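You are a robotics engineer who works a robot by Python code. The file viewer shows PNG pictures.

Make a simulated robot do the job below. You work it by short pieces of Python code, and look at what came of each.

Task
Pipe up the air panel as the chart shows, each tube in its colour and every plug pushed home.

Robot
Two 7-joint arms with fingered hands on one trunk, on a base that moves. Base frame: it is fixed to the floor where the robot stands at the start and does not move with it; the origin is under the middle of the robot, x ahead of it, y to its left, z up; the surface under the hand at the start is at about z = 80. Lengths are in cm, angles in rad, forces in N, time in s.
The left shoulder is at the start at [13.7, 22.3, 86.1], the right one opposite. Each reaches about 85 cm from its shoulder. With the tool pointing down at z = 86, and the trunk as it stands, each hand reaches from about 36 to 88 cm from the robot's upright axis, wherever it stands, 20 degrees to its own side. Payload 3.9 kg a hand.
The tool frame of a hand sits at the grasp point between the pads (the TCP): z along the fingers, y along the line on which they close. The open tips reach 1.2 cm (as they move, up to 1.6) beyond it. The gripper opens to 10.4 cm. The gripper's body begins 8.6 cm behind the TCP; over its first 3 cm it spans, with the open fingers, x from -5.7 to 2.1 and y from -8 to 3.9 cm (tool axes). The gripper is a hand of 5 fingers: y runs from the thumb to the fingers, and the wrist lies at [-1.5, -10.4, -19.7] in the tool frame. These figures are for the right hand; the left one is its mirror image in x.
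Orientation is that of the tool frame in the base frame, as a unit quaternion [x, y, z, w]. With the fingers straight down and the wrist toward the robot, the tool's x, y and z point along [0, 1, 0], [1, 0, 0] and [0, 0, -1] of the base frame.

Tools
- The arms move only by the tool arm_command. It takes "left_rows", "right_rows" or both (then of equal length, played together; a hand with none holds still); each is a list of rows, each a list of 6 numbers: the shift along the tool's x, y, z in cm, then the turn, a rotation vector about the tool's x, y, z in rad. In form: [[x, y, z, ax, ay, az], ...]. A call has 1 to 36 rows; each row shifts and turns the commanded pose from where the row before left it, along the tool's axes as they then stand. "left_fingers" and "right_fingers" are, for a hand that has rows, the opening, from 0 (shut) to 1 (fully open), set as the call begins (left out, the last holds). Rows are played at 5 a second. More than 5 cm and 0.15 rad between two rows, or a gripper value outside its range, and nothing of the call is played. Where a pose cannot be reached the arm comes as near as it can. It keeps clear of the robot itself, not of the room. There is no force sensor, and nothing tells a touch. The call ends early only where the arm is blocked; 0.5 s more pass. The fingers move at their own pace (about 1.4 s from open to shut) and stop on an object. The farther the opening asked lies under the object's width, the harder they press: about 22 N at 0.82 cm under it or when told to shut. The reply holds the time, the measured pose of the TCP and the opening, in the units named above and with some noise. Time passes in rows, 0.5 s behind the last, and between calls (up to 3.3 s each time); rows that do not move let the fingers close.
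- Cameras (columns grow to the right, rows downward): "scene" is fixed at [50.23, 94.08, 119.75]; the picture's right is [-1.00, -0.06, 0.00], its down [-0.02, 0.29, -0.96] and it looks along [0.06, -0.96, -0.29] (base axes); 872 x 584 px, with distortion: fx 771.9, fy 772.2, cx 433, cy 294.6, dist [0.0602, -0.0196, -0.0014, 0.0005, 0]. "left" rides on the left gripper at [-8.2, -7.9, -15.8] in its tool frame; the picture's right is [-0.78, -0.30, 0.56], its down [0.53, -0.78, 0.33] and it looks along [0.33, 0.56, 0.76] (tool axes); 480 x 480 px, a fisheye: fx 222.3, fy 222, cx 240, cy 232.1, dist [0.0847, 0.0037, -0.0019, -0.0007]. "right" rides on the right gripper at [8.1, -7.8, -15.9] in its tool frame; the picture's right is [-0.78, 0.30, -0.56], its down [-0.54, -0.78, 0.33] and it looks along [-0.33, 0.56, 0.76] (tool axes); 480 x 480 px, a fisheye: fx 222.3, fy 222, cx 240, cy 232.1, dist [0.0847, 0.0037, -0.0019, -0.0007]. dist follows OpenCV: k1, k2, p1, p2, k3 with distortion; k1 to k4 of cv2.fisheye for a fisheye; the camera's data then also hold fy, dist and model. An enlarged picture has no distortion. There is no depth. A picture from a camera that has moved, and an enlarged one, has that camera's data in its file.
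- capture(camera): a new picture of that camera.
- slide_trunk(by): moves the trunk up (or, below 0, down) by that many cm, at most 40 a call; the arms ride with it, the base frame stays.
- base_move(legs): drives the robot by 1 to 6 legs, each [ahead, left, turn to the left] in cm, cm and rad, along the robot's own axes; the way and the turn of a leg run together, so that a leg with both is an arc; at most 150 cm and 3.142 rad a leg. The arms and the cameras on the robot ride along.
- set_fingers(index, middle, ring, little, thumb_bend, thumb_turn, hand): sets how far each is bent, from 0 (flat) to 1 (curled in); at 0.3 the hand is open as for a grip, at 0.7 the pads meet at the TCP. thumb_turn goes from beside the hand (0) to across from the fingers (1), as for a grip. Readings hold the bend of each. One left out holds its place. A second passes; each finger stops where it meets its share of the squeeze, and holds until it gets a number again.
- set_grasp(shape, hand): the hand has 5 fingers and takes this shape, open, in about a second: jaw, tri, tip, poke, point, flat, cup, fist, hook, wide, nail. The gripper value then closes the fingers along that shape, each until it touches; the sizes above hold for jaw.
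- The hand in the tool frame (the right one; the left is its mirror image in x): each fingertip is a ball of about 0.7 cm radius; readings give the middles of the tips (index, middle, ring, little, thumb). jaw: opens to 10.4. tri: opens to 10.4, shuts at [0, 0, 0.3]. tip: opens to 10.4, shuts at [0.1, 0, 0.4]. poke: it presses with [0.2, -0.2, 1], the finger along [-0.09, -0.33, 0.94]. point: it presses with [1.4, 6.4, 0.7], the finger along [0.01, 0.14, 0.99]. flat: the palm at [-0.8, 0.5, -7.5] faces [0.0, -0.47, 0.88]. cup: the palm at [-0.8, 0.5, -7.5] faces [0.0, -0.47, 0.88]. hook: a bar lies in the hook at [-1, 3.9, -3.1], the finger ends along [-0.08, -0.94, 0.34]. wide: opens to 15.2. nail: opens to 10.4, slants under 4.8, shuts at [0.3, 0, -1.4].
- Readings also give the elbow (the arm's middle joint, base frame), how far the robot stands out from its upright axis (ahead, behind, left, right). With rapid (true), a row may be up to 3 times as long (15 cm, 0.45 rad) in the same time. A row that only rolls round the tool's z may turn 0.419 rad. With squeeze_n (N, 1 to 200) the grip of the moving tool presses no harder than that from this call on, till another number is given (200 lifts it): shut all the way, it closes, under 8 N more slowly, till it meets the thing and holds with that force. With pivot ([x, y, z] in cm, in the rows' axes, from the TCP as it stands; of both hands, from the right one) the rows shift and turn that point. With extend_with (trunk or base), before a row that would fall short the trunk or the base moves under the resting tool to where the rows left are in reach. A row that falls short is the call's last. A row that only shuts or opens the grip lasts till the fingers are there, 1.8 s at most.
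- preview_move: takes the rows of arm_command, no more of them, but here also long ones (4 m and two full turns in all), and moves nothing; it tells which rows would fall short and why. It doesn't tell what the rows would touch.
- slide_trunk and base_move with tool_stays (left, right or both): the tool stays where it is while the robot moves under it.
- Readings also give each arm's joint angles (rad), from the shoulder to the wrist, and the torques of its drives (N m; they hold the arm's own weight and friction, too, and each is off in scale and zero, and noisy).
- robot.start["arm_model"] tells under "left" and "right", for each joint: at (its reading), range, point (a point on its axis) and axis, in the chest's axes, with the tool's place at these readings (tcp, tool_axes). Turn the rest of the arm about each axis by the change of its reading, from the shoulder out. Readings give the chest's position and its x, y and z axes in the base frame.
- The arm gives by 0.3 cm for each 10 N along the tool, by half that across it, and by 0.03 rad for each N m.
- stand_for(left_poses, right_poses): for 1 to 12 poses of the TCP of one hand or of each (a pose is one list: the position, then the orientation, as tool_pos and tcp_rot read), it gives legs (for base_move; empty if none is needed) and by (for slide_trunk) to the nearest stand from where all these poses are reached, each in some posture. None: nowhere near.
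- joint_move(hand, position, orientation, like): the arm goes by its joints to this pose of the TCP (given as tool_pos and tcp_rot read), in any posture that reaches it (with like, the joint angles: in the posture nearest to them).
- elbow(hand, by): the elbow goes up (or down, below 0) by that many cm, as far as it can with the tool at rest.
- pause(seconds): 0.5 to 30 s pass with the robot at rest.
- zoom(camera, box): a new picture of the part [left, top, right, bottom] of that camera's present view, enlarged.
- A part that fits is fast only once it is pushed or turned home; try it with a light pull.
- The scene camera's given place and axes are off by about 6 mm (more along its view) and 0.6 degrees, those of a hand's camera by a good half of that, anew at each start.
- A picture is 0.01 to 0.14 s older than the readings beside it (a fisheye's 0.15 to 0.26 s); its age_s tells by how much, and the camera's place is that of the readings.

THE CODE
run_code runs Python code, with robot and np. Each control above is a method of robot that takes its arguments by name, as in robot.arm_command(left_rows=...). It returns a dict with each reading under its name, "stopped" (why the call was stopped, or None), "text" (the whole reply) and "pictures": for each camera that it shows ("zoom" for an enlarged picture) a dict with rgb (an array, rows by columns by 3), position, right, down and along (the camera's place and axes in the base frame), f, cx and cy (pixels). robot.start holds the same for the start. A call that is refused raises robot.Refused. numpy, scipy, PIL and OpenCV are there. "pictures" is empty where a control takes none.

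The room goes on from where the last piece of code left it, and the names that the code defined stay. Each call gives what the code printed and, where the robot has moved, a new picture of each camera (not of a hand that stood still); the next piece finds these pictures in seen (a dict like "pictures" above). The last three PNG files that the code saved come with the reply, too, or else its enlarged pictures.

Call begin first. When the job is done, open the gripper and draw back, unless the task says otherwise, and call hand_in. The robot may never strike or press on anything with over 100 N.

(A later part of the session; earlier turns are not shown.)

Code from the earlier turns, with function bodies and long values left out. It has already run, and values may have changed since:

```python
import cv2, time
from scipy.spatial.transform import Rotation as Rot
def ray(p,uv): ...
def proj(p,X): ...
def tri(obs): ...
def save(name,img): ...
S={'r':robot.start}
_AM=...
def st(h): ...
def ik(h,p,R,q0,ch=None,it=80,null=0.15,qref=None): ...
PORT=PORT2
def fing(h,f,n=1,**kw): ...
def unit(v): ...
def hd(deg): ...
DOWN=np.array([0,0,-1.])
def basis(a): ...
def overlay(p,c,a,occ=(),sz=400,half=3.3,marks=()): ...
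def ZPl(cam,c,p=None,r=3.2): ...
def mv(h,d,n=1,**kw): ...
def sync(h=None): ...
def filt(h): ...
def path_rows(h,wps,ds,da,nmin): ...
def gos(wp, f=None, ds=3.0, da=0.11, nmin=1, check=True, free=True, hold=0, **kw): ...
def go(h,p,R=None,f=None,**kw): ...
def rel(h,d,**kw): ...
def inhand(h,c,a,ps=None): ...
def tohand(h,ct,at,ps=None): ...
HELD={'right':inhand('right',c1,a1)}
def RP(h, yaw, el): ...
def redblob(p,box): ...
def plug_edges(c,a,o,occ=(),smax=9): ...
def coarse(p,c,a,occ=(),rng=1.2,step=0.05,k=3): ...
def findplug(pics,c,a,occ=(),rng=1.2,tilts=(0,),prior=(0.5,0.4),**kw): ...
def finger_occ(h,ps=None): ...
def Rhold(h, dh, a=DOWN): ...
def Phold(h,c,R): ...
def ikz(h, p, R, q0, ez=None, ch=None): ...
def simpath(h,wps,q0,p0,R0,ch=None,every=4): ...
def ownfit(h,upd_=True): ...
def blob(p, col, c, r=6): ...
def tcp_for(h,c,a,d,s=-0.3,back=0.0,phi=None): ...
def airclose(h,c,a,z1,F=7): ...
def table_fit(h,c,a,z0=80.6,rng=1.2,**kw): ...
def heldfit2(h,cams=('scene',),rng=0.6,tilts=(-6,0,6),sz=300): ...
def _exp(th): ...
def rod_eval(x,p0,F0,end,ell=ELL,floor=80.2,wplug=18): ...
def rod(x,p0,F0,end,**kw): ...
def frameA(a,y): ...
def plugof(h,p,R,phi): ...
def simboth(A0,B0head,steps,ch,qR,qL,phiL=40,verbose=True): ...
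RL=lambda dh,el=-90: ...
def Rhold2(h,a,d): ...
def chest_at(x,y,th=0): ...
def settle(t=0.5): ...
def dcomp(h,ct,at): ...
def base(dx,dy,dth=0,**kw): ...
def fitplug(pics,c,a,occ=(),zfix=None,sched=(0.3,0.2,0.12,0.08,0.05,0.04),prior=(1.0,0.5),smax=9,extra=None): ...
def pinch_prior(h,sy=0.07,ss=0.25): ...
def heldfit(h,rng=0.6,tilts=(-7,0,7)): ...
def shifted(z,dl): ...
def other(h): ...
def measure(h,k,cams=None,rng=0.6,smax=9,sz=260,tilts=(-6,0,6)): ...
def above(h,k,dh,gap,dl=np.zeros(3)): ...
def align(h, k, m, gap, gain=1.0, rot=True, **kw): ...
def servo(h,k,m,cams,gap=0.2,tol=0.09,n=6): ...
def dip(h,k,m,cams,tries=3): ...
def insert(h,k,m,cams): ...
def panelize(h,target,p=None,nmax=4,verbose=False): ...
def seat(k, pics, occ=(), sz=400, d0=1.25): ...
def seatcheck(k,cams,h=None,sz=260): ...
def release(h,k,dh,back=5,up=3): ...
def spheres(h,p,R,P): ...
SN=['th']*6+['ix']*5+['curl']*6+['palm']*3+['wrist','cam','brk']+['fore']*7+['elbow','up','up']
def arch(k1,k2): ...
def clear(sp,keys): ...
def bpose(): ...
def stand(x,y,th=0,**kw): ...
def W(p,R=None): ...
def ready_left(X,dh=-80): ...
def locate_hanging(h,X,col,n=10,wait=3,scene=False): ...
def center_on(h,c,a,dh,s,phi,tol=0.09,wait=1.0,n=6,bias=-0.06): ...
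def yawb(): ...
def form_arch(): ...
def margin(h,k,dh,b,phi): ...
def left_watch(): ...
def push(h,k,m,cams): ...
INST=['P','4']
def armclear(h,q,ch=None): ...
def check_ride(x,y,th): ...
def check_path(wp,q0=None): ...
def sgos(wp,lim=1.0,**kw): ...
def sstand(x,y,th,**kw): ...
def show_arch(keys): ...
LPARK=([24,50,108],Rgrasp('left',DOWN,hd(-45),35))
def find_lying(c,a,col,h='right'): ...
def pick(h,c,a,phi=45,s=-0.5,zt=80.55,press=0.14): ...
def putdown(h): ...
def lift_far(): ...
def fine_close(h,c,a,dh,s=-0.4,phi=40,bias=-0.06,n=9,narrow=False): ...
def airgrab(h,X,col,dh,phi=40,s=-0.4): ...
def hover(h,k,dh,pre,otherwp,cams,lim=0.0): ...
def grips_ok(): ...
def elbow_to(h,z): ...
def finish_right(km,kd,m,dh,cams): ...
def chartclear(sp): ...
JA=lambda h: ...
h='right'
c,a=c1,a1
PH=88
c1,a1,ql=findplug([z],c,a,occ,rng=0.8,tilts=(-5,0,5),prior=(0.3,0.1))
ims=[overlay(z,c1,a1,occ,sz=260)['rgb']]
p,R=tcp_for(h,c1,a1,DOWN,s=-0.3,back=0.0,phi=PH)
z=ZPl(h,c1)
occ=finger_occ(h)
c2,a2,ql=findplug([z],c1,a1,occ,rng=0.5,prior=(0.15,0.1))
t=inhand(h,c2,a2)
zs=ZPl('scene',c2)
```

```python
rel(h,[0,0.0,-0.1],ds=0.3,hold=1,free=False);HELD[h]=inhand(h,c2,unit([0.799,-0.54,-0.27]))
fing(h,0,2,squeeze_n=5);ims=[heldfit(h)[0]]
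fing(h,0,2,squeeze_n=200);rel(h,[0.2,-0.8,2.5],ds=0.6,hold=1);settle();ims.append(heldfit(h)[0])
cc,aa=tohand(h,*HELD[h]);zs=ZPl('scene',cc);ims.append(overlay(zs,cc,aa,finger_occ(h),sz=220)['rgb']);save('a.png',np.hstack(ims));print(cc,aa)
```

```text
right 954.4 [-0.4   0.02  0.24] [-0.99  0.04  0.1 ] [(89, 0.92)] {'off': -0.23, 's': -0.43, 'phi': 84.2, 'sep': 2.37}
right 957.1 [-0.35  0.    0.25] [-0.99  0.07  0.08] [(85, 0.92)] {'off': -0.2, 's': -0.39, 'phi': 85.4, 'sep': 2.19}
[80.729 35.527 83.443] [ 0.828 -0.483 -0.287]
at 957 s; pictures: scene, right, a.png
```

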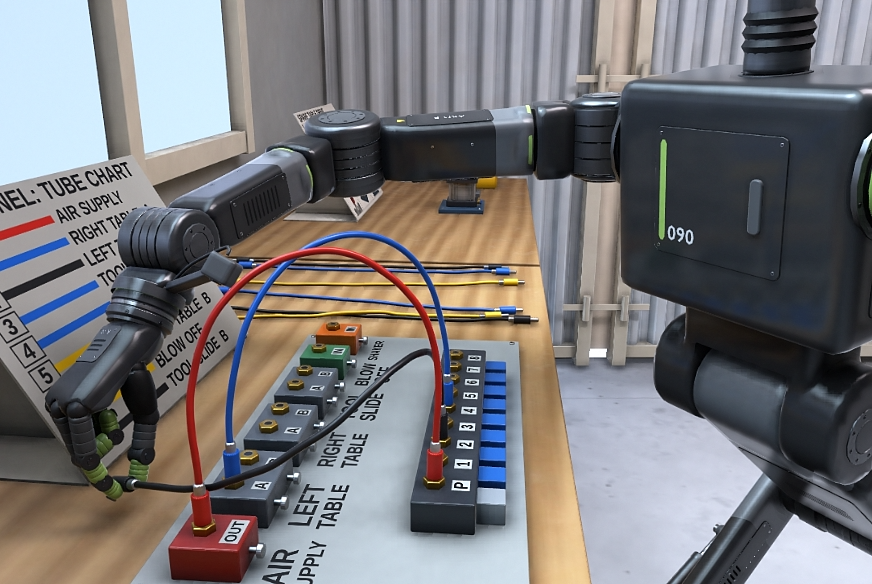

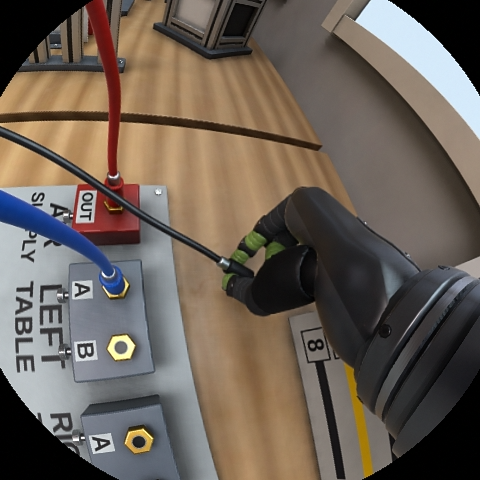

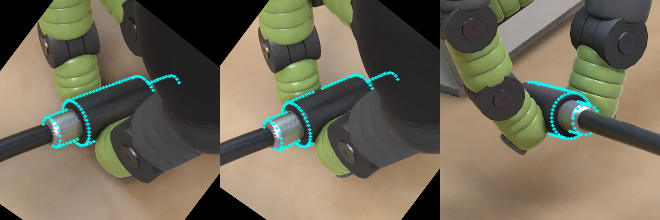

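```python
def pa(yaw,el): return hd(yaw)*np.cos(np.radians(el))+np.array([0,0,np.sin(np.radians(el))])
def pd(yaw,el): return hd(yaw)*np.sin(np.radians(el))-np.array([0,0,np.cos(np.radians(el))])
def HP(h,c,yaw,el):
    R=Rhold2(h,pa(yaw,el),pd(yaw,el));return Phold(h,c,R),R
sgos({h:[HP(h,[80.5,34.5,95],-30,-17),HP(h,[78,33,106],-30,-17),HP(h,[75,29,111],-30,-20)]},lim=0,ds=1.2,hold=1);settle();st(h)
im,_=heldfit(h);save('a.png',im)
```

```text
clear (2.9, 'cam', '4', 'right', (np.float64(80.0), np.float64(36.0), np.float64(86.0)))
right [ 74.68  29.16 111.25] z [-0.233  0.127 -0.964] y [ 0.559  0.829 -0.025] w 0.93 q [2.07, 0.745, -1.569, 1.388, 1.845, -1.22, 0.4]
right 963.4 [-0.01  0.05  0.14] [-0.99 -0.07  0.09] [(87, 0.83)] {'off': -0.28, 's': -0.03, 'phi': 84.8, 'sep': 2.14}
at 963 s; pictures: scene, right, a.png
```

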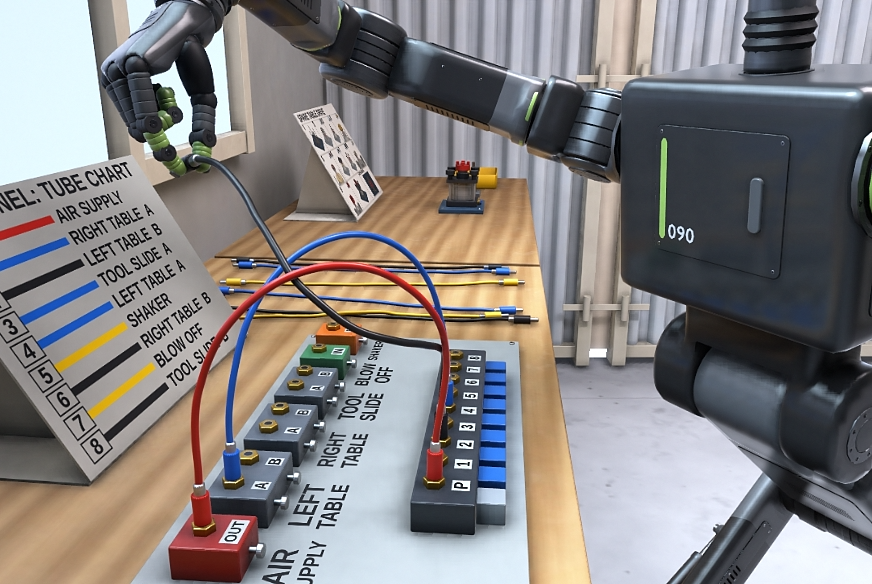

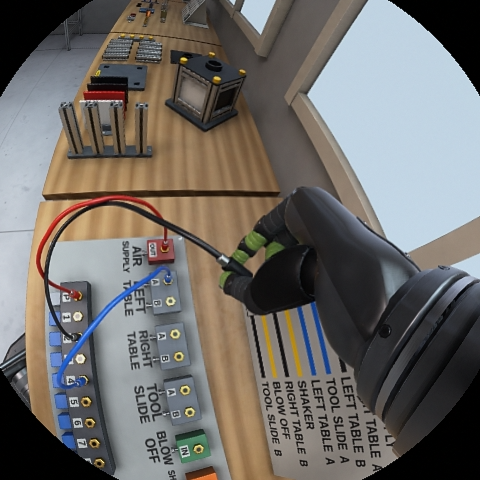

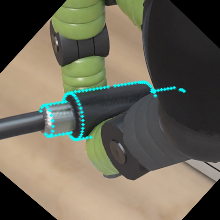

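```python
sgos({h:[HP(h,[75,22,113],-28,-22),HP(h,[73,14,110],-25,-35)]},lim=0,ds=1.2,hold=1);settle();st(h)
im,_=heldfit(h);save('a.png',im)
```

```text
clear (12.1, 'th', '4', 'right', (np.float64(75.0), np.float64(27.0), np.float64(112.0)))
right [ 72.8   13.88 110.08] z [-0.446  0.222 -0.867] y [0.37  0.928 0.048] w 0.85 q [1.943, 1.183, -1.443, 1.527, 2.236, -1.323, -0.012]
right 971.5 [-0.25  0.01 -0.27] [-1.    0.03  0.07] [(91, 0.79)] {'off': -0.71, 's': -0.25, 'phi': 86.1, 'sep': 2.22}
at 972 s; pictures: scene, right, a.png
```

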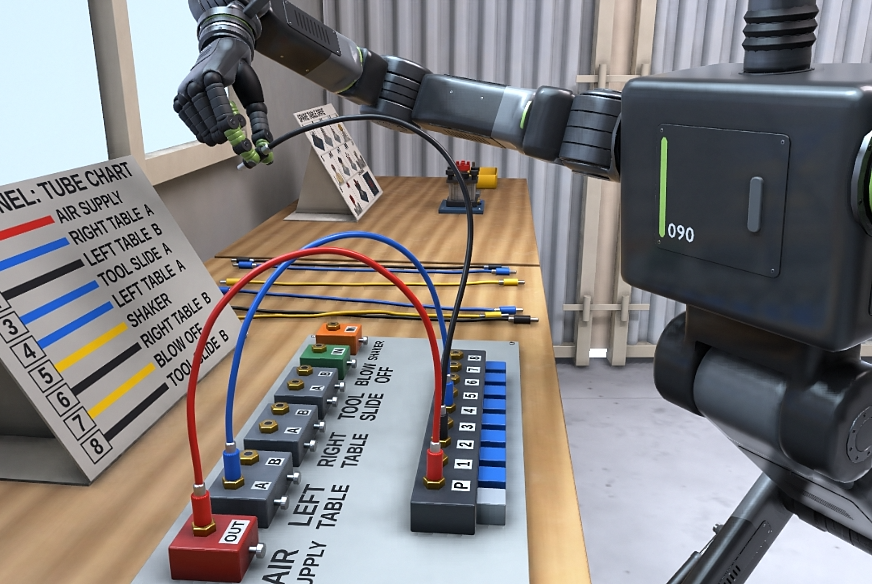

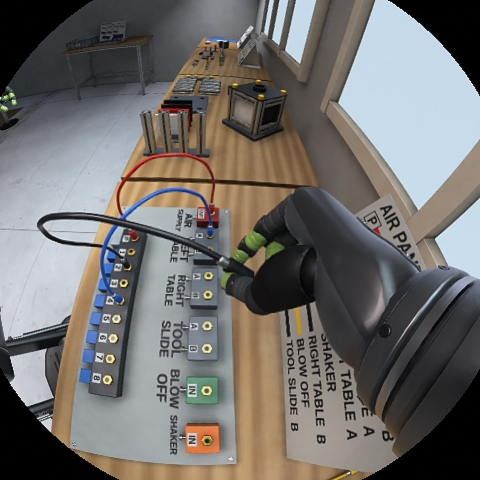

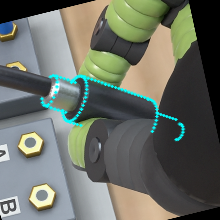

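```python
cc,aa=tohand(h,*HELD[h]);occ=finger_occ(h)
z=ZPl(h,cc);zs=ZPl('scene',cc)
c1,a1,ql=findplug([z,zs],cc,aa,occ,rng=0.6,tilts=(-7,0,7),prior=(0.5,0.3));t=inhand(h,c1,a1);print(t,ql,dcomp(h,*t),S['r']['right_fingertips'])
save('a.png',np.hstack([overlay(q,c1,a1,occ,sz=400,half=3.3)['rgb'] for q in (z,zs)]))
```

```text
(array([-0.387,  0.196,  0.083]), array([-0.999,  0.022,  0.041])) [(83, 0.72), (112, 0.89)] {'off': -0.35, 's': -0.43, 'phi': 87.7, 'sep': 2.22} [[0.1, 1.05, 0.37], [-0.77, -0.2, -5.94], [-2.45, -0.46, -6.58], [-3.6, -0.53, -7.16], [0.09, -1.17, 0.29]]
at 972 s; pictures: a.png
```

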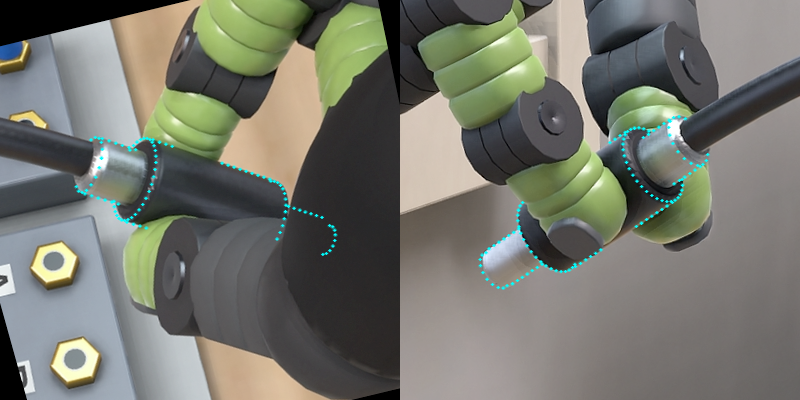

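```python
HELD[h]=(np.array([-0.35,-0.02,0.12]),unit([-0.998,0.02,0.06]))
p,R=HP(h,[68,15,98],-35,-48);q,err,mg,P=ik(h,p,R,JA(h),null=0.05);sp=spheres(h,p,R,P);print(q.round(2),err,mg,clear(sp,INST),chartclear(sp))
sgos({h:[(p,R)]},lim=0,ds=1.2,hold=1);settle();st(h)
def fit2(h,tilts=(-7,0,7),cams=None,sz=260,rng=0.6):
    cc,aa=tohand(h,*HELD[h]);occ=finger_occ(h);pics=[ZPl(k,cc) for k in (cams or ['scene',h])]
    c1,a1,ql=findplug(pics,cc,aa,occ,rng=rng,tilts=tilts,prior=(0.5,0.3));t=inhand(h,c1,a1);print(S['r']['t'],t[0].round(2),t[1].round(2),'world',a1.round(2),ql,dcomp(h,*t))
    return t,np.hstack([overlay(q,c1,a1,occ,sz=sz,half=3.3)['rgb'] for q in pics])
t,im0=fit2(h)
fing(h,0,3,squeeze_n=4);settle(1.0)
t,im1=fit2(h,tilts=(-30,-15,0,15,30));save('a.png',np.vstack([im0,im1]))
```

```text
[ 1.49  1.38 -1.34  1.86  2.21 -0.89  0.19] 0.0008843930723962428 0.6509772321186869 (12.9, 'ix', '4') (17.3, 'palm')
clear (12.9, 'ix', '4', 'right', (np.float64(68.0), np.float64(15.0), np.float64(98.0)))
right [68.   15.09 98.4 ] z [-0.578  0.399 -0.712] y [ 0.583  0.812 -0.019] w 0.9 q [1.656, 1.388, -1.52, 1.869, 2.246, -0.873, 0.176]
975.1 [-0.34  0.11  0.15] [-1.    0.02  0.06] world [ 0.55 -0.39 -0.74] [(116, 0.89), (84, 0.77)] {'off': -0.29, 's': -0.38, 'phi': 86.8, 'sep': 2.22}
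977.1 [-0.35  0.    0.19] [-1.   -0.02  0.08] world [ 0.51 -0.41 -0.76] [(116, 0.85), (87, 0.89)] {'off': -0.26, 's': -0.37, 'phi': 85.3, 'sep': 2.38}
at 977 s; pictures: scene, right, a.png
```

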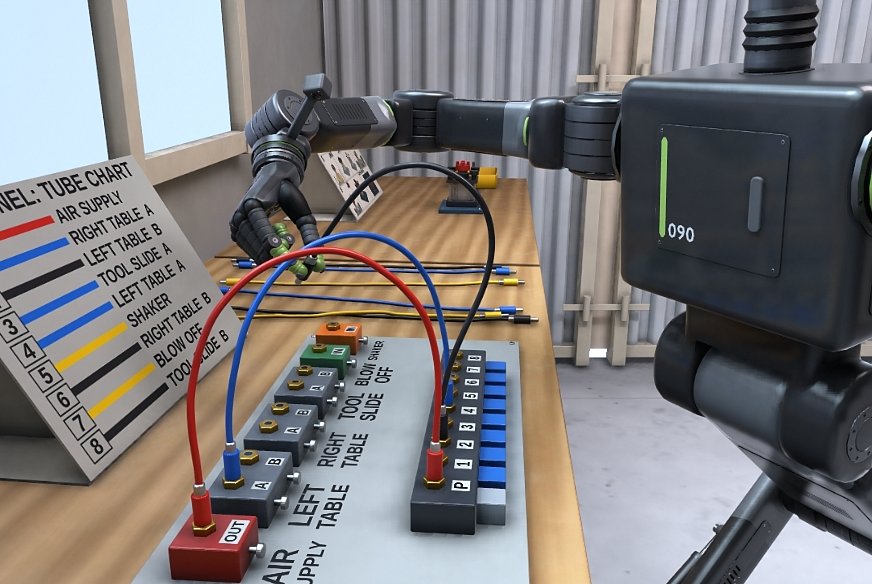

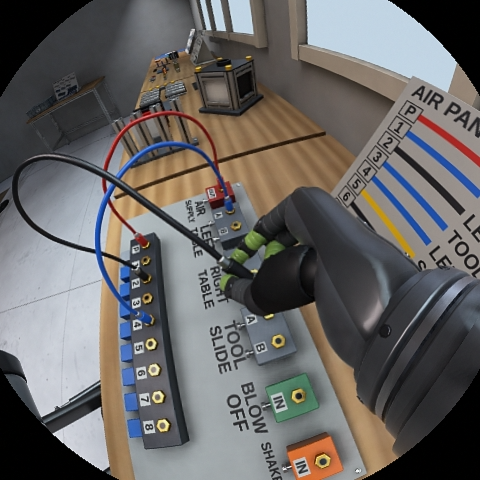

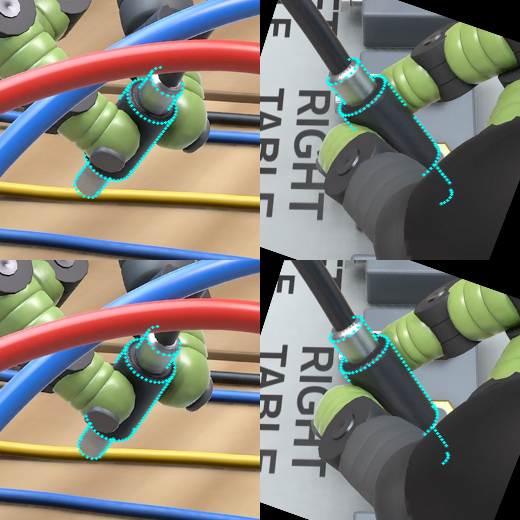

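```python
fing(h,0,2,squeeze_n=200);HELD[h]=t
dl,n,p=panelize('right',PORT['BO']);print(dl,n)
z=shifted(ZPl('right',PORT['BO'],p,r=6),dl);zs=ZPl('scene',PORT['BO'],r=5)
def ortho(p,c,zz,half=7,sz=560):
    g=(np.arange(sz)-(sz-1)/2)*2*half/sz;U,V=np.meshgrid(g,g);X=np.stack([c[0]-V,c[1]-U,np.full_like(U,zz)],-1)
    uv=proj(p,X.reshape(-1,3)).reshape(sz,sz,2).astype(np.float32);im=cv2.remap(p['rgb'],uv[...,0],uv[...,1],cv2.INTER_LINEAR)
    for k in range(-half,half+1):
        u=int(round((sz-1)/2+k*sz/2/half));cv2.line(im,(u,0),(u,8),(255,0,255),1);cv2.line(im,(0,u),(8,u),(255,0,255),1)
    return im
save('a.png',np.hstack([ortho(z,PORT['BO'],83.8),ortho(zs,PORT['BO'],83.8)]));save('b.png',zs['rgb']);print(PORT['BO'],PORT['TB'])
```

```text
[ 0.01  -0.034 -0.001] 2
[69.649  3.071 84.457] [69.892 10.476 84.467]
at 978 s; pictures: scene, a.png, b.png
```

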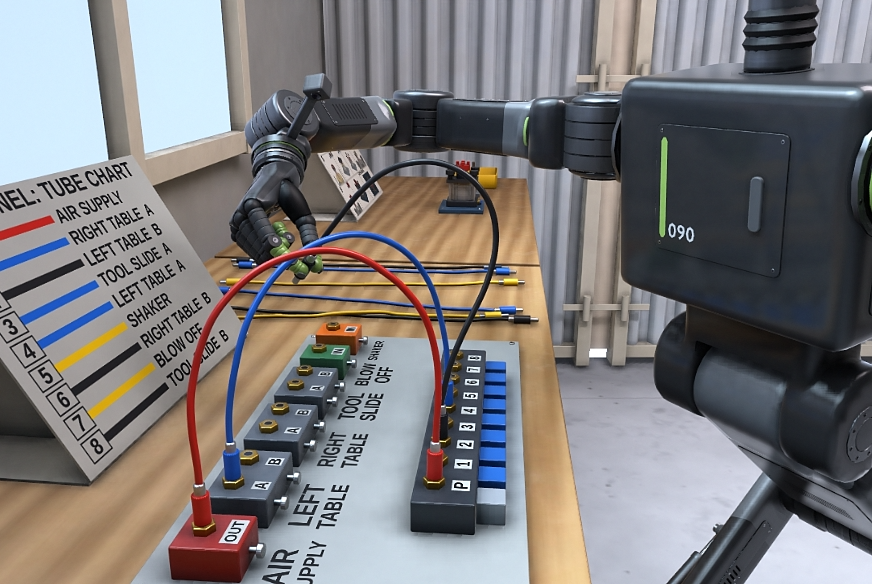

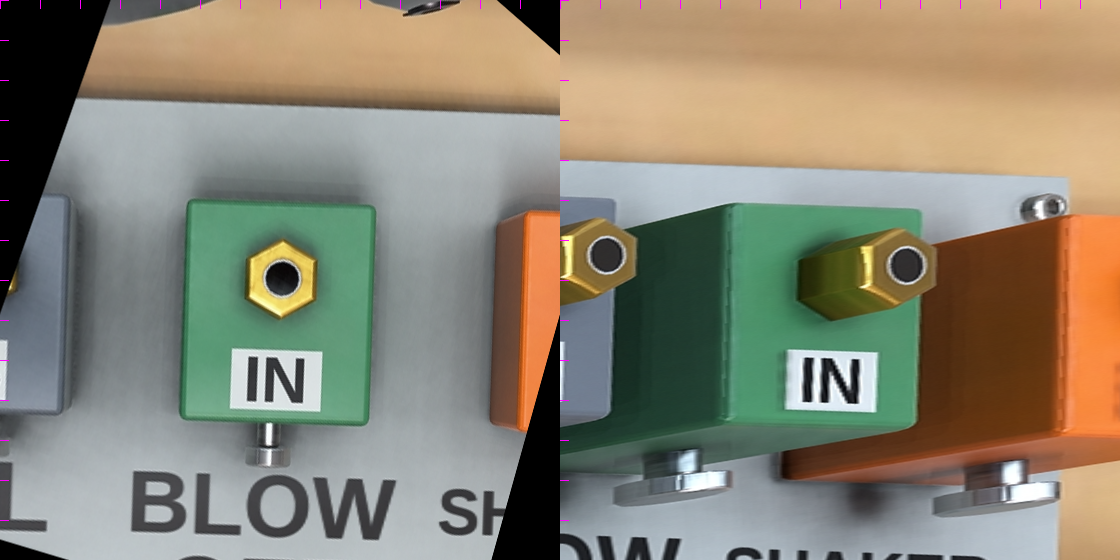

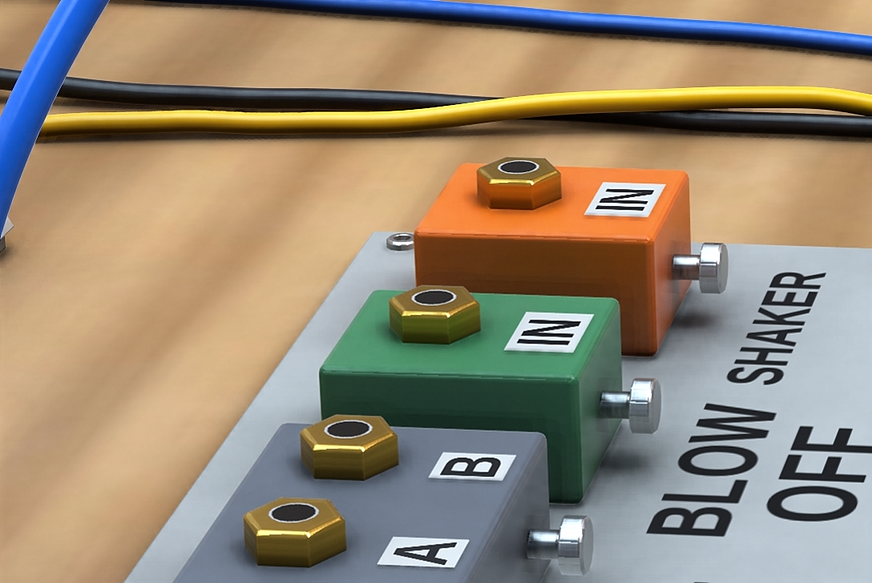

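```python
stand(9,-7,0.5,tool_stays='right');print(bpose());st('right')
sgos({h:[HP(h,[68.8,10,96],-70,-48)]},lim=0,ds=1.2,hold=1);settle();st(h)
left_watch()
p,R=HP(h,np.array([68.8,6.1,85.0])-2.6*pa(-88,-48),-88,-48);q,err,mg,P=ik(h,p,R,JA(h),null=0.05);sp=spheres(h,p,R,P);print(q.round(2),err,mg,clear(sp,INST),P[3],P[5])
sgos({h:[(p,R)]},lim=0,ds=1.2,hold=1);settle();st(h);print(S['r']['right_elbow'])
t,im=fit2(h,cams=['left','scene','right']);save('a.png',im);cc,aa=tohand(h,*t);print(cc+2.6*aa)
```

```text
base [9.01, -7.19, 0.499] []
[ 9.01  -7.19   0.499]
right [67.84 15.03 98.36] z [-0.57   0.402 -0.716] y [ 0.588  0.809 -0.014] w 0.95 q [1.688, 0.606, -1.552, 1.11, 2.286, -0.916, 0.091]
clear (13.9, 'th', '4', 'right', (np.float64(68.0), np.float64(14.0), np.float64(98.0)))
right [68.63  9.91 96.36] z [-0.234  0.643 -0.729] y [0.934 0.357 0.014] w 0.94 q [2.051, 0.836, -2.112, 1.707, 1.384, -0.365, 1.473]
[ 1.38  0.91 -1.51  1.84  0.57 -0.78  2.03] 0.0006407976660675499 0.6771852498990851 (17.3, 'th', '4') [ 52.779 -36.594 104.409] [ 58.804  -7.153 100.484]
clear (16.8, 'th', '4', 'right', (np.float64(69.0), np.float64(9.0), np.float64(94.0)))
right [68.73  7.86 87.09] z [-0.023  0.686 -0.728] y [0.999 0.047 0.012] w 0.95 q [1.672, 0.895, -1.88, 1.861, 0.504, -0.693, 2.283]
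[53.89, -35.99, 109.17]
993.3 [-0.14  0.01 -0.12] [-0.99  0.03  0.11] world [ 0.07 -0.65 -0.76] [(80, 0.84), (83, 0.77), (79, 0.78)] {'off': -0.56, 's': -0.14, 'phi': 83.8, 'sep': 2.09}
[68.922  5.993 85.103]
at 993 s; pictures: scene, right, left, a.png
```

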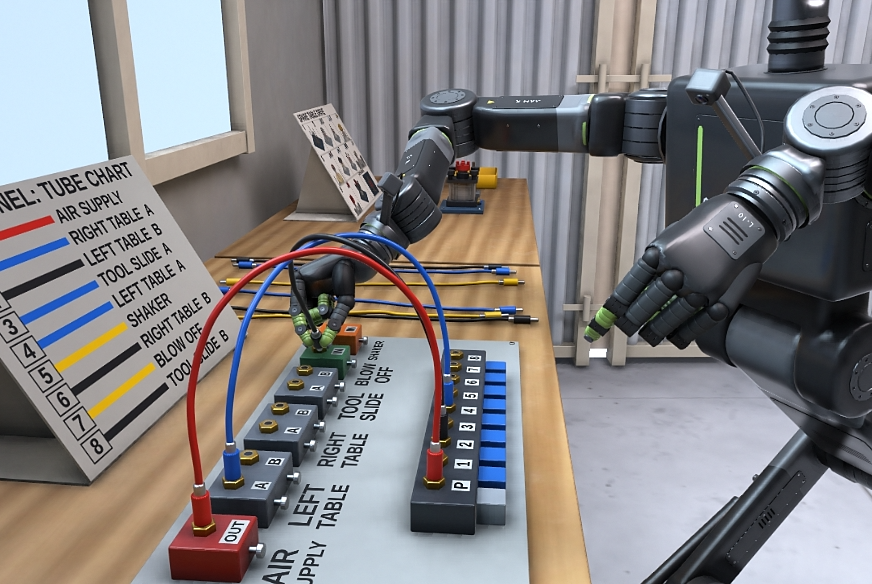

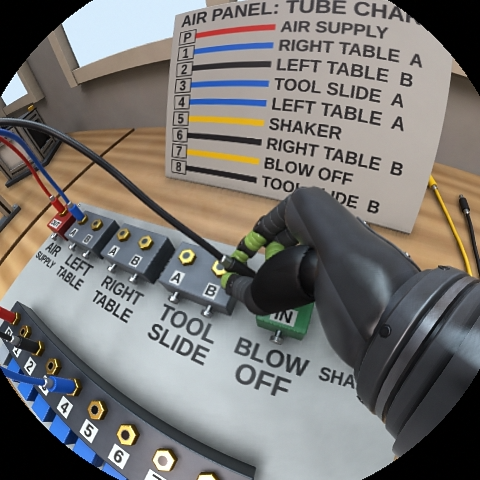

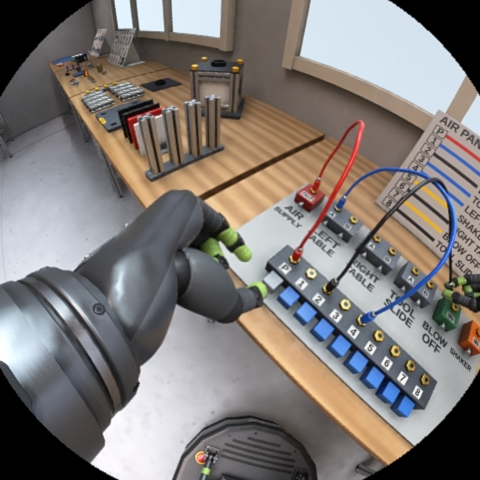

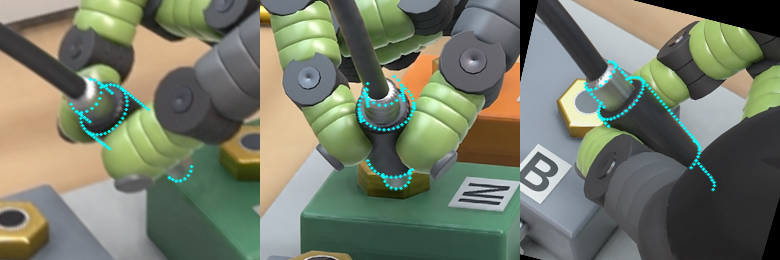

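```python
HELD[h]=(np.array([-0.2,0.0,-0.05]),unit([-0.99,0.0,0.1]))
rel(h,[0,0.25,-2.15],ds=0.5,hold=1,free=False)
fing(h,0,1,squeeze_n=6)
rel(h,[0,-0.45,0.05],ds=0.25,free=False);rel(h,[0,-0.7,0.55],ds=0.22,hold=2,free=False);settle()
ct,at=HELD[h];HELD[h]=(ct,Rot.from_rotvec([0,np.radians(15),0]).apply(at));print(HELD[h])
t,im=fit2(h,cams=['right','left','scene'],tilts=(-15,-7,0,7,15));save('a.png',im);cc,aa=tohand(h,*t);print(cc+2.6*aa)
```

```text
(array([-0.2 ,  0.  , -0.05]), array([-0.935,  0.   ,  0.355]))
views disagree [0.353, 0.394, 0.115]
998.9 [ 0.36  0.48 -0.84] [-0.97  0.13  0.22] world [ 0.17 -0.54 -0.82] [(53, 0.75), (61, 0.8), (50, 0.72)] {'off': -1.15, 's': 0.51, 'phi': 76.9, 'sep': 1.24}
[69.538  5.352 84.449]
at 999 s; pictures: scene, right, a.png
```

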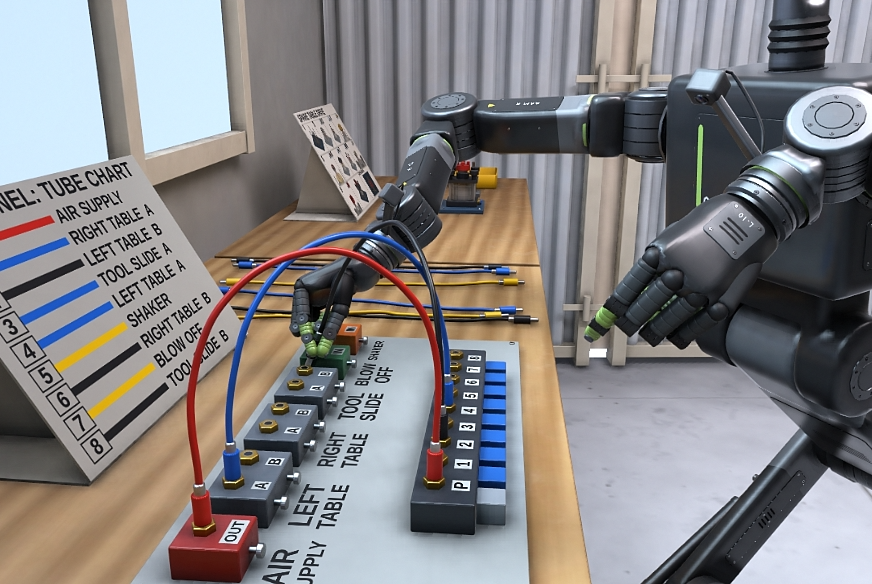

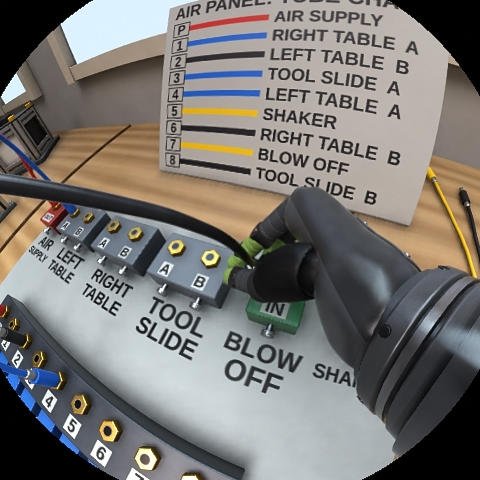

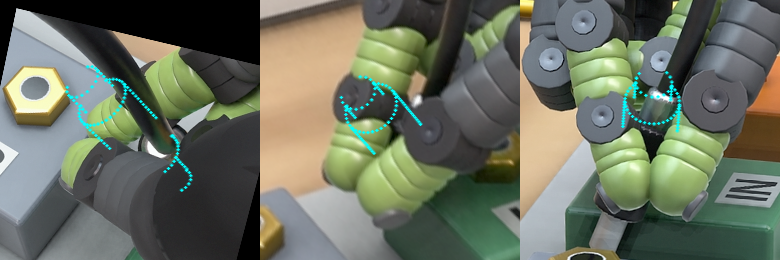

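```python
HELD.pop('right',None)
X=np.array([69.3,6.6,84.3]);P3=[ZPl(k,X,r=4.5) for k in ('scene','left','right')]
save('a.png',np.hstack([overlay(q,X,None,sz=420,half=4.5)['rgb'] for q in P3]));st(h);print(S['r']['right_fingertips'])
```

```text
right [68.62  7.05 85.73] z [-0.023  0.686 -0.728] y [0.999 0.047 0.012] w 0.01 q [1.632, 0.913, -1.883, 1.857, 0.45, -0.672, 2.307]
[[0.04, 0.84, 0.47], [-0.96, -0.29, -4.71], [-2.45, -0.71, -5.6], [-3.69, -0.8, -6.22], [-0.08, -0.4, 0.46]]
at 1000 s; pictures: a.png
```

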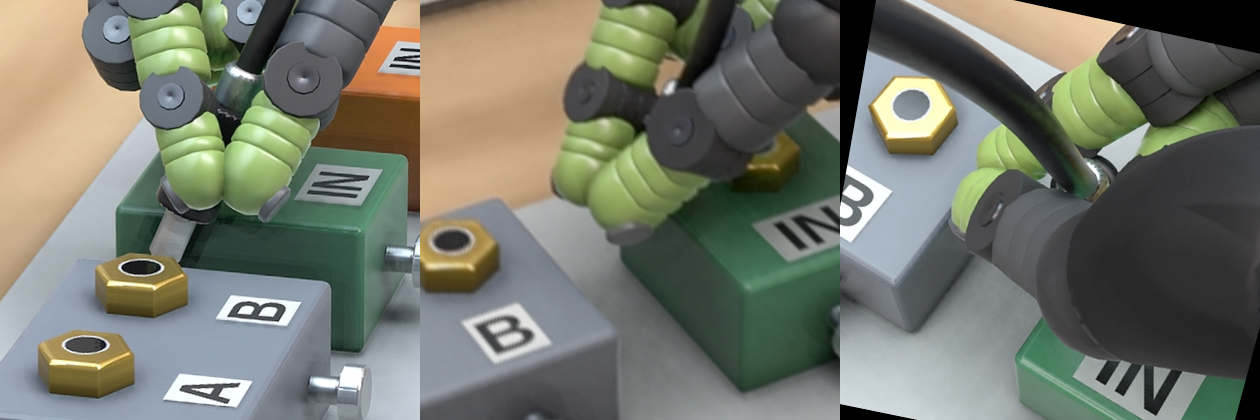

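```python
V=[overlay(q,X,None,sz=420,half=4.5) for q in P3]
top,e=tri([(V[0],np.array([244,68.])),(V[2],np.array([243,176.])),(V[1],np.array([262,92.]))]);print(top,e)
o,dv=V[0]['position'],None
for yy in (5.8,6.2,6.6):
    r_=ray(V[0],np.array([170,243.]));r_=r_[1] if isinstance(r_,tuple) else r_
    print(o+r_*(yy-o[1])/r_[1])
occ=finger_occ(h)
a0=unit([0.37,0,-0.93]);c0=top+2.1*a0
c1,a1,ql=fitplug([P3[0],P3[2],P3[1]],c0,a0,occ,sched=(0.15,0.1,0.07,0.05,0.04),prior=(0.3,0.2));print(c1,a1,ql,inhand(h,c1,a1),dcomp(h,*inhand(h,c1,a1)))
save('a.png',np.hstack([overlay(q,c1,a1,occ,sz=360,half=3.5)['rgb'] for q in P3]))
```

```text
[68.803  5.62  87.249] [0.051, 0.032, 0.019]
[70.356  5.8   83.116]
[70.264  6.2   83.283]
[70.171  6.6   83.449]
[69.543  5.767 85.219] [ 0.363  0.064 -0.93 ] [(92, 0.74), (35, 0.89), (25, 0.72)] (array([-1.322,  0.856, -0.53 ]), array([-0.606,  0.354,  0.712])) {'off': -1.66, 's': -0.49, 'phi': 40.4, 'sep': 1.24}
at 1000 s; pictures: a.png
```

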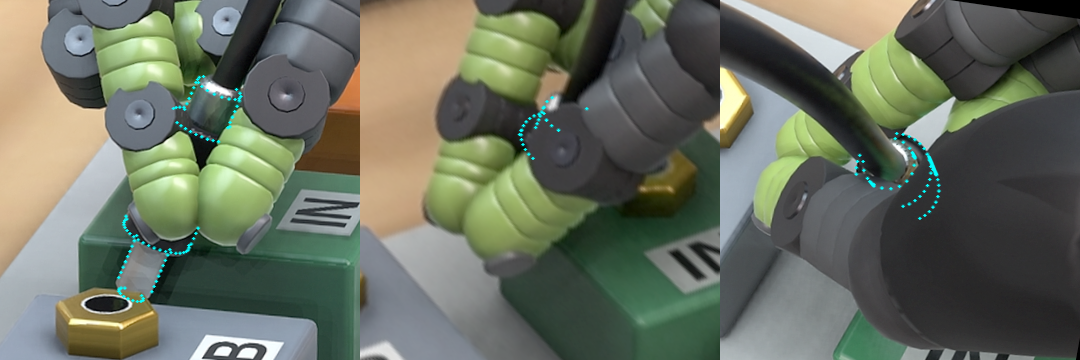

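```python
c,a=c1,a1
fing(h,0.2,2,squeeze_n=200);settle(1.0)
occ=finger_occ(h);P3=[ZPl(k,c,r=4) for k in ('scene','right','left')]
c1,a1,ql=findplug(P3[:2],c,a,occ,rng=1.0,tilts=(-10,0,10),prior=(0.5,0.3));print(c1,a1,ql,dcomp(h,*inhand(h,c1,a1)))
save('a.png',np.hstack([overlay(q,c1,a1,occ,sz=360,half=4)['rgb'] for q in P3]))
```

```text
views disagree [0.207, 0.207]
[68.983  5.17  85.071] [ 0.477  0.139 -0.868] [(51, 0.78), (25, 0.92)] {'off': -2.25, 's': -0.22, 'phi': 35.7, 'sep': 3.58}
at 1002 s; pictures: scene, right, a.png
```

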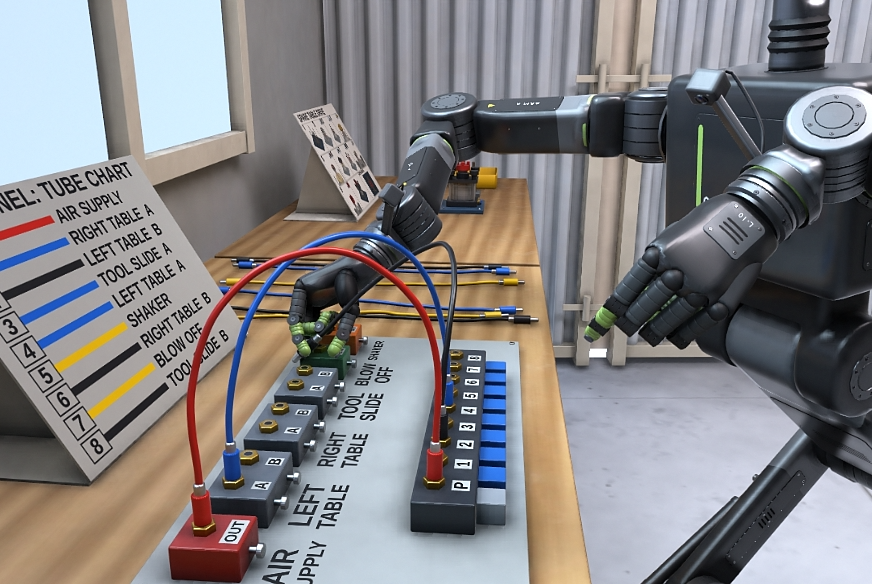

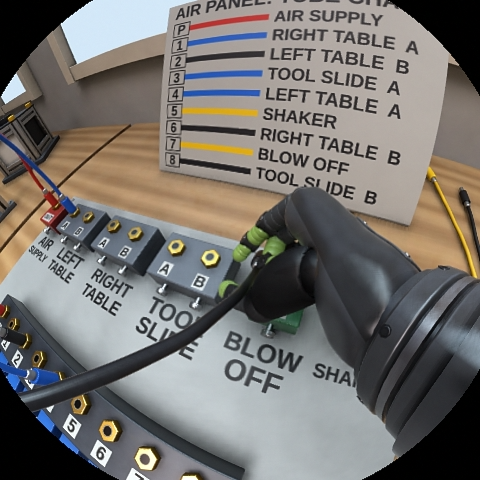

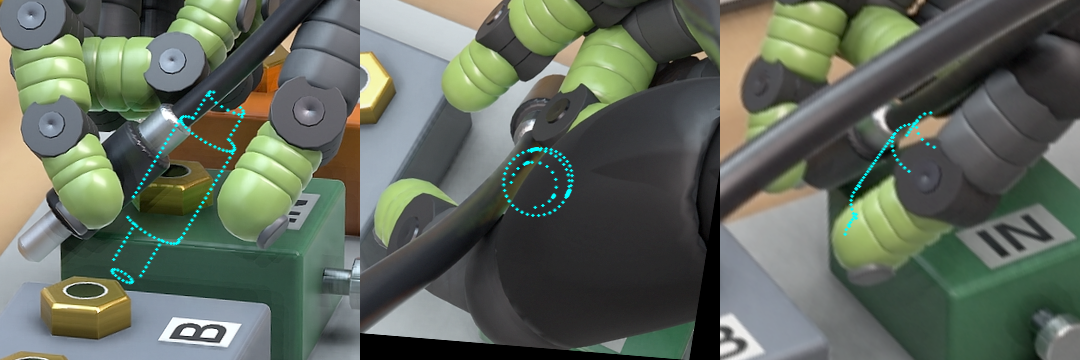

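```python
fing(h,0.3,1)
rel(h,[0,-2,1.0],ds=0.4,free=False);rel(h,[0,-4,1.8],ds=0.6,hold=2,free=False);settle(1.0)
X=np.array([72,5,83.]);P3=[ZPl(k,X,r=8) for k in ('scene','right','left')]
save('a.png',np.hstack([overlay(q,X,None,sz=400,half=9)['rgb'] for q in P3]))
```

```text
at 1007 s; pictures: scene, right, a.png
```

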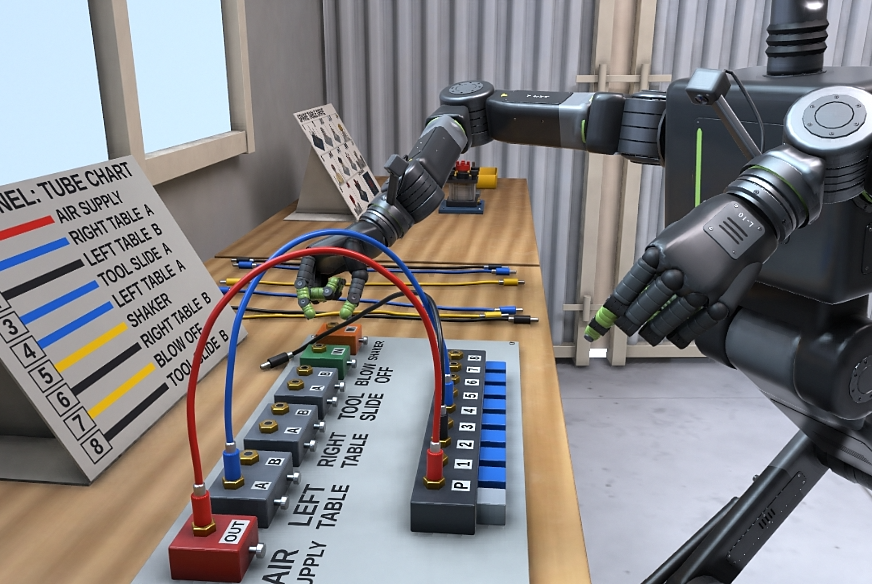

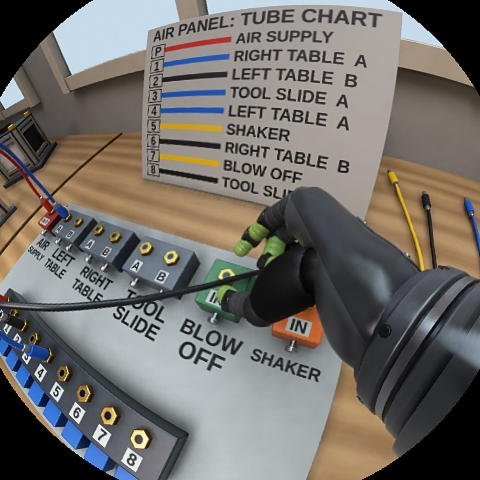

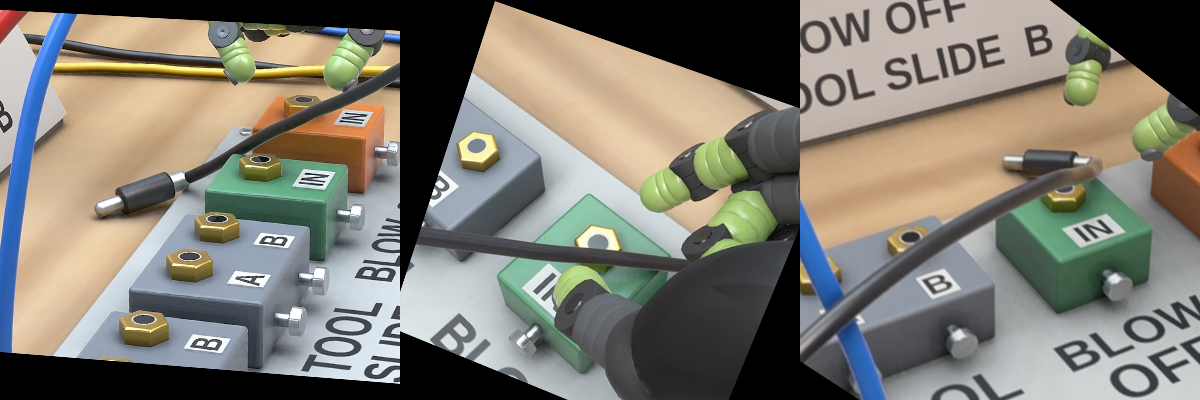

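```python
rel(h,[0,-5,2.5],ds=0.8,free=False);rel(h,[2,-2,8],ds=1.5,hold=1);settle(1.5)
X=np.array([75,3,81.5]);P3=[ZPl(k,X,r=6) for k in ('scene','right','left')]
V=[overlay(q,X,None,sz=400,half=6) for q in P3]
save('a.png',np.hstack([v['rgb'] for v in V]))
```

```text
at 1012 s; pictures: scene, right, a.png
```

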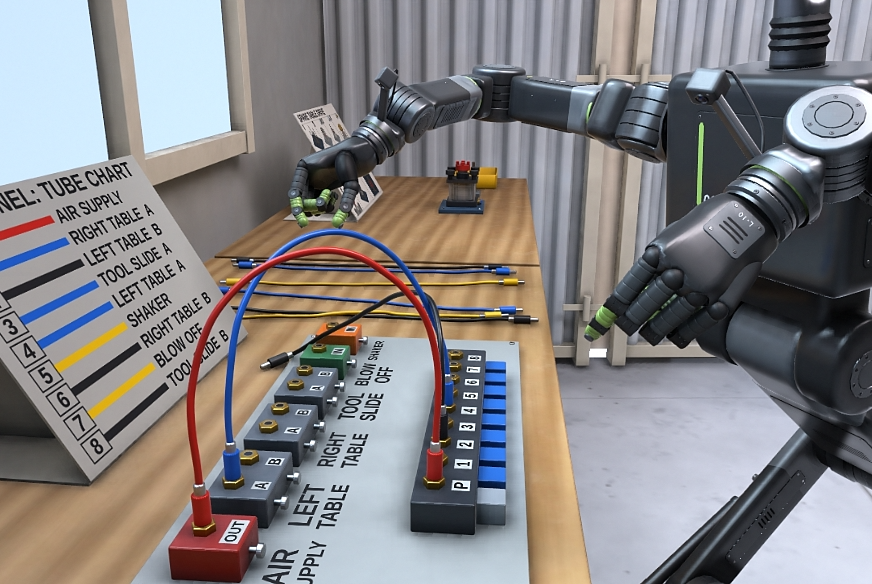

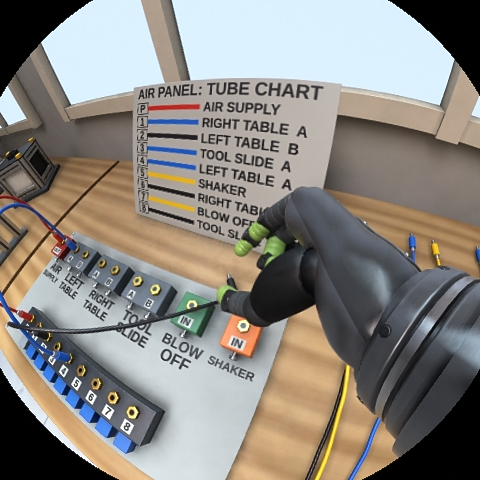

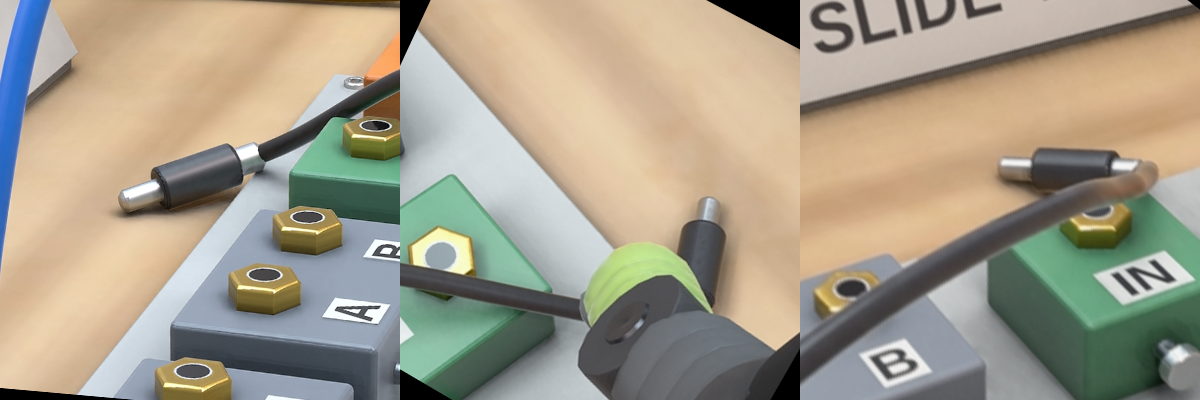

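```python
tp,e=tri([(V[0],np.array([121,203.])),(V[1],np.array([310,199.])),(V[2],np.array([200,167.]))]);print(tp,e)
tl,e=tri([(V[0],np.array([258,155.])),(V[2],np.array([340,169.]))]);print(tl,e)
a0=unit(tp-tl);c0=tp-2.6*a0;occ=finger_occ(h)
c,a,ql=findplug([P3[0],P3[2],P3[1]],c0,a0,occ,rng=0.6,tilts=(-5,0,5));print(c,a,ql,np.degrees(np.arctan2(a[1],a[0])))
save('a.png',np.hstack([overlay(q,c,a,occ,sz=300,half=4)['rgb'] for q in P3]))
for b in [bpose(),(12,-15,0.3),(14,-8,0.0),(14,-20,0.3),(12,-22,0.5)]:
  for phi in (45,50):
    p,R=tcp_for(h,c,a,DOWN,s=-0.45,phi=phi);q,err,mg,P=ik(h,p,R,JA(h),chest_at(*b),null=0.05);sp=spheres(h,p,R,P)
    print(b,phi,q.round(2),round(err,2),round(mg,2),clear(sp,INST),chartclear(sp),'low',[(SN[i],sp[i].round(1).tolist()) for i in np.argsort(sp[:,2]-sp[:,3])[2:5]])
```

```text
[77.988  1.234 80.378] [0.007, 0.042, 0.044]
[74.422 -1.713 81.258] [0.043, 0.043]
[75.962 -0.333 80.879] [ 0.775  0.603 -0.189] [(147, 0.81), (129, 0.94), (66, 0.98)] 37.85665583154589
[ 9.01  -7.19   0.499] 45 [ 1.19  0.85 -1.15  1.23  1.96 -0.96 -1.86] 0.0 0.91 (25.0, 'ix', '4') (7.2, 'th') low [('th', [76.2, -2.4, 82.0, 0.9]), ('ix', [73.5, 0.6, 82.1, 0.9]), ('th', [76.0, -3.2, 82.9, 1.0])]
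[ 9.01  -7.19   0.499] 50 [ 1.25  0.81 -1.19  1.16  1.96 -1.04 -1.81] 0.0 0.9 (25.0, 'ix', '4') (7.2, 'th') low [('th', [76.2, -2.3, 82.1, 0.9]), ('ix', [73.6, 0.7, 82.1, 0.9]), ('th', [76.2, -3.1, 83.0, 1.0])]
(12, -15, 0.3) 45 [ 1.7   0.34 -2.11  1.   -0.31  0.67  0.96] 0.0 0.45 (25.0, 'ix', '4') (7.2, 'th') low [('th', [76.2, -2.4, 82.0, 0.9]), ('ix', [73.5, 0.6, 82.1, 0.9]), ('th', [76.0, -3.2, 82.9, 1.0])]
(12, -15, 0.3) 50 [ 1.67  0.3  -2.06  0.89 -0.4   0.79  1.07] 0.0 0.5 (25.0, 'ix', '4') (7.2, 'th') low [('th', [76.2, -2.3, 82.1, 0.9]), ('ix', [73.6, 0.7, 82.1, 0.9]), ('th', [76.2, -3.1, 83.0, 1.0])]
(14, -8, 0.0) 45 [ 1.59  0.09 -1.93  0.77 -0.47  0.89  0.92] 0.0 0.49 (25.0, 'ix', '4') (7.2, 'th') low [('th', [76.2, -2.4, 82.0, 0.9]), ('ix', [73.5, 0.6, 82.1, 0.9]), ('th', [76.0, -3.2, 82.9, 1.0])]
(14, -8, 0.0) 50 [ 1.59  0.01 -1.95  0.63 -0.47  1.01  0.97] 0.0 0.41 (25.0, 'ix', '4') (7.2, 'th') low [('th', [76.2, -2.3, 82.1, 0.9]), ('ix', [73.6, 0.7, 82.1, 0.9]), ('th', [76.2, -3.1, 83.0, 1.0])]
(14, -20, 0.3) 45 [ 1.7   0.24 -2.12  0.98 -0.32  0.6   1.04] 0.0 0.45 (25.0, 'ix', '4') (7.2, 'th') low [('th', [76.2, -2.4, 82.0, 0.9]), ('ix', [73.5, 0.6, 82.1, 0.9]), ('th', [76.0, -3.2, 82.9, 1.0])]
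(14, -20, 0.3) 50 [ 1.68  0.19 -2.09  0.87 -0.39  0.73  1.14] 0.0 0.48 (25.0, 'ix', '4') (7.2, 'th') low [('th', [76.2, -2.3, 82.1, 0.9]), ('ix', [73.6, 0.7, 82.1, 0.9]), ('th', [76.2, -3.1, 83.0, 1.0])]
(12, -22, 0.5) 45 [ 1.76  0.46 -2.21  1.11 -0.25  0.52  1.02] 0.0 0.36 (25.0, 'ix', '4') (7.2, 'th') low [('th', [76.2, -2.4, 82.0, 0.9]), ('ix', [73.5, 0.6, 82.1, 0.9]), ('th', [76.0, -3.2, 82.9, 1.0])]
(12, -22, 0.5) 50 [ 1.72  0.44 -2.14  1.01 -0.38  0.65  1.16] 0.0 0.43 (25.0, 'ix', '4') (7.2, 'th') low [('th', [76.2, -2.3, 82.1, 0.9]), ('ix', [73.6, 0.7, 82.1, 0.9]), ('th', [76.2, -3.1, 83.0, 1.0])]
at 1012 s; pictures: a.png
```

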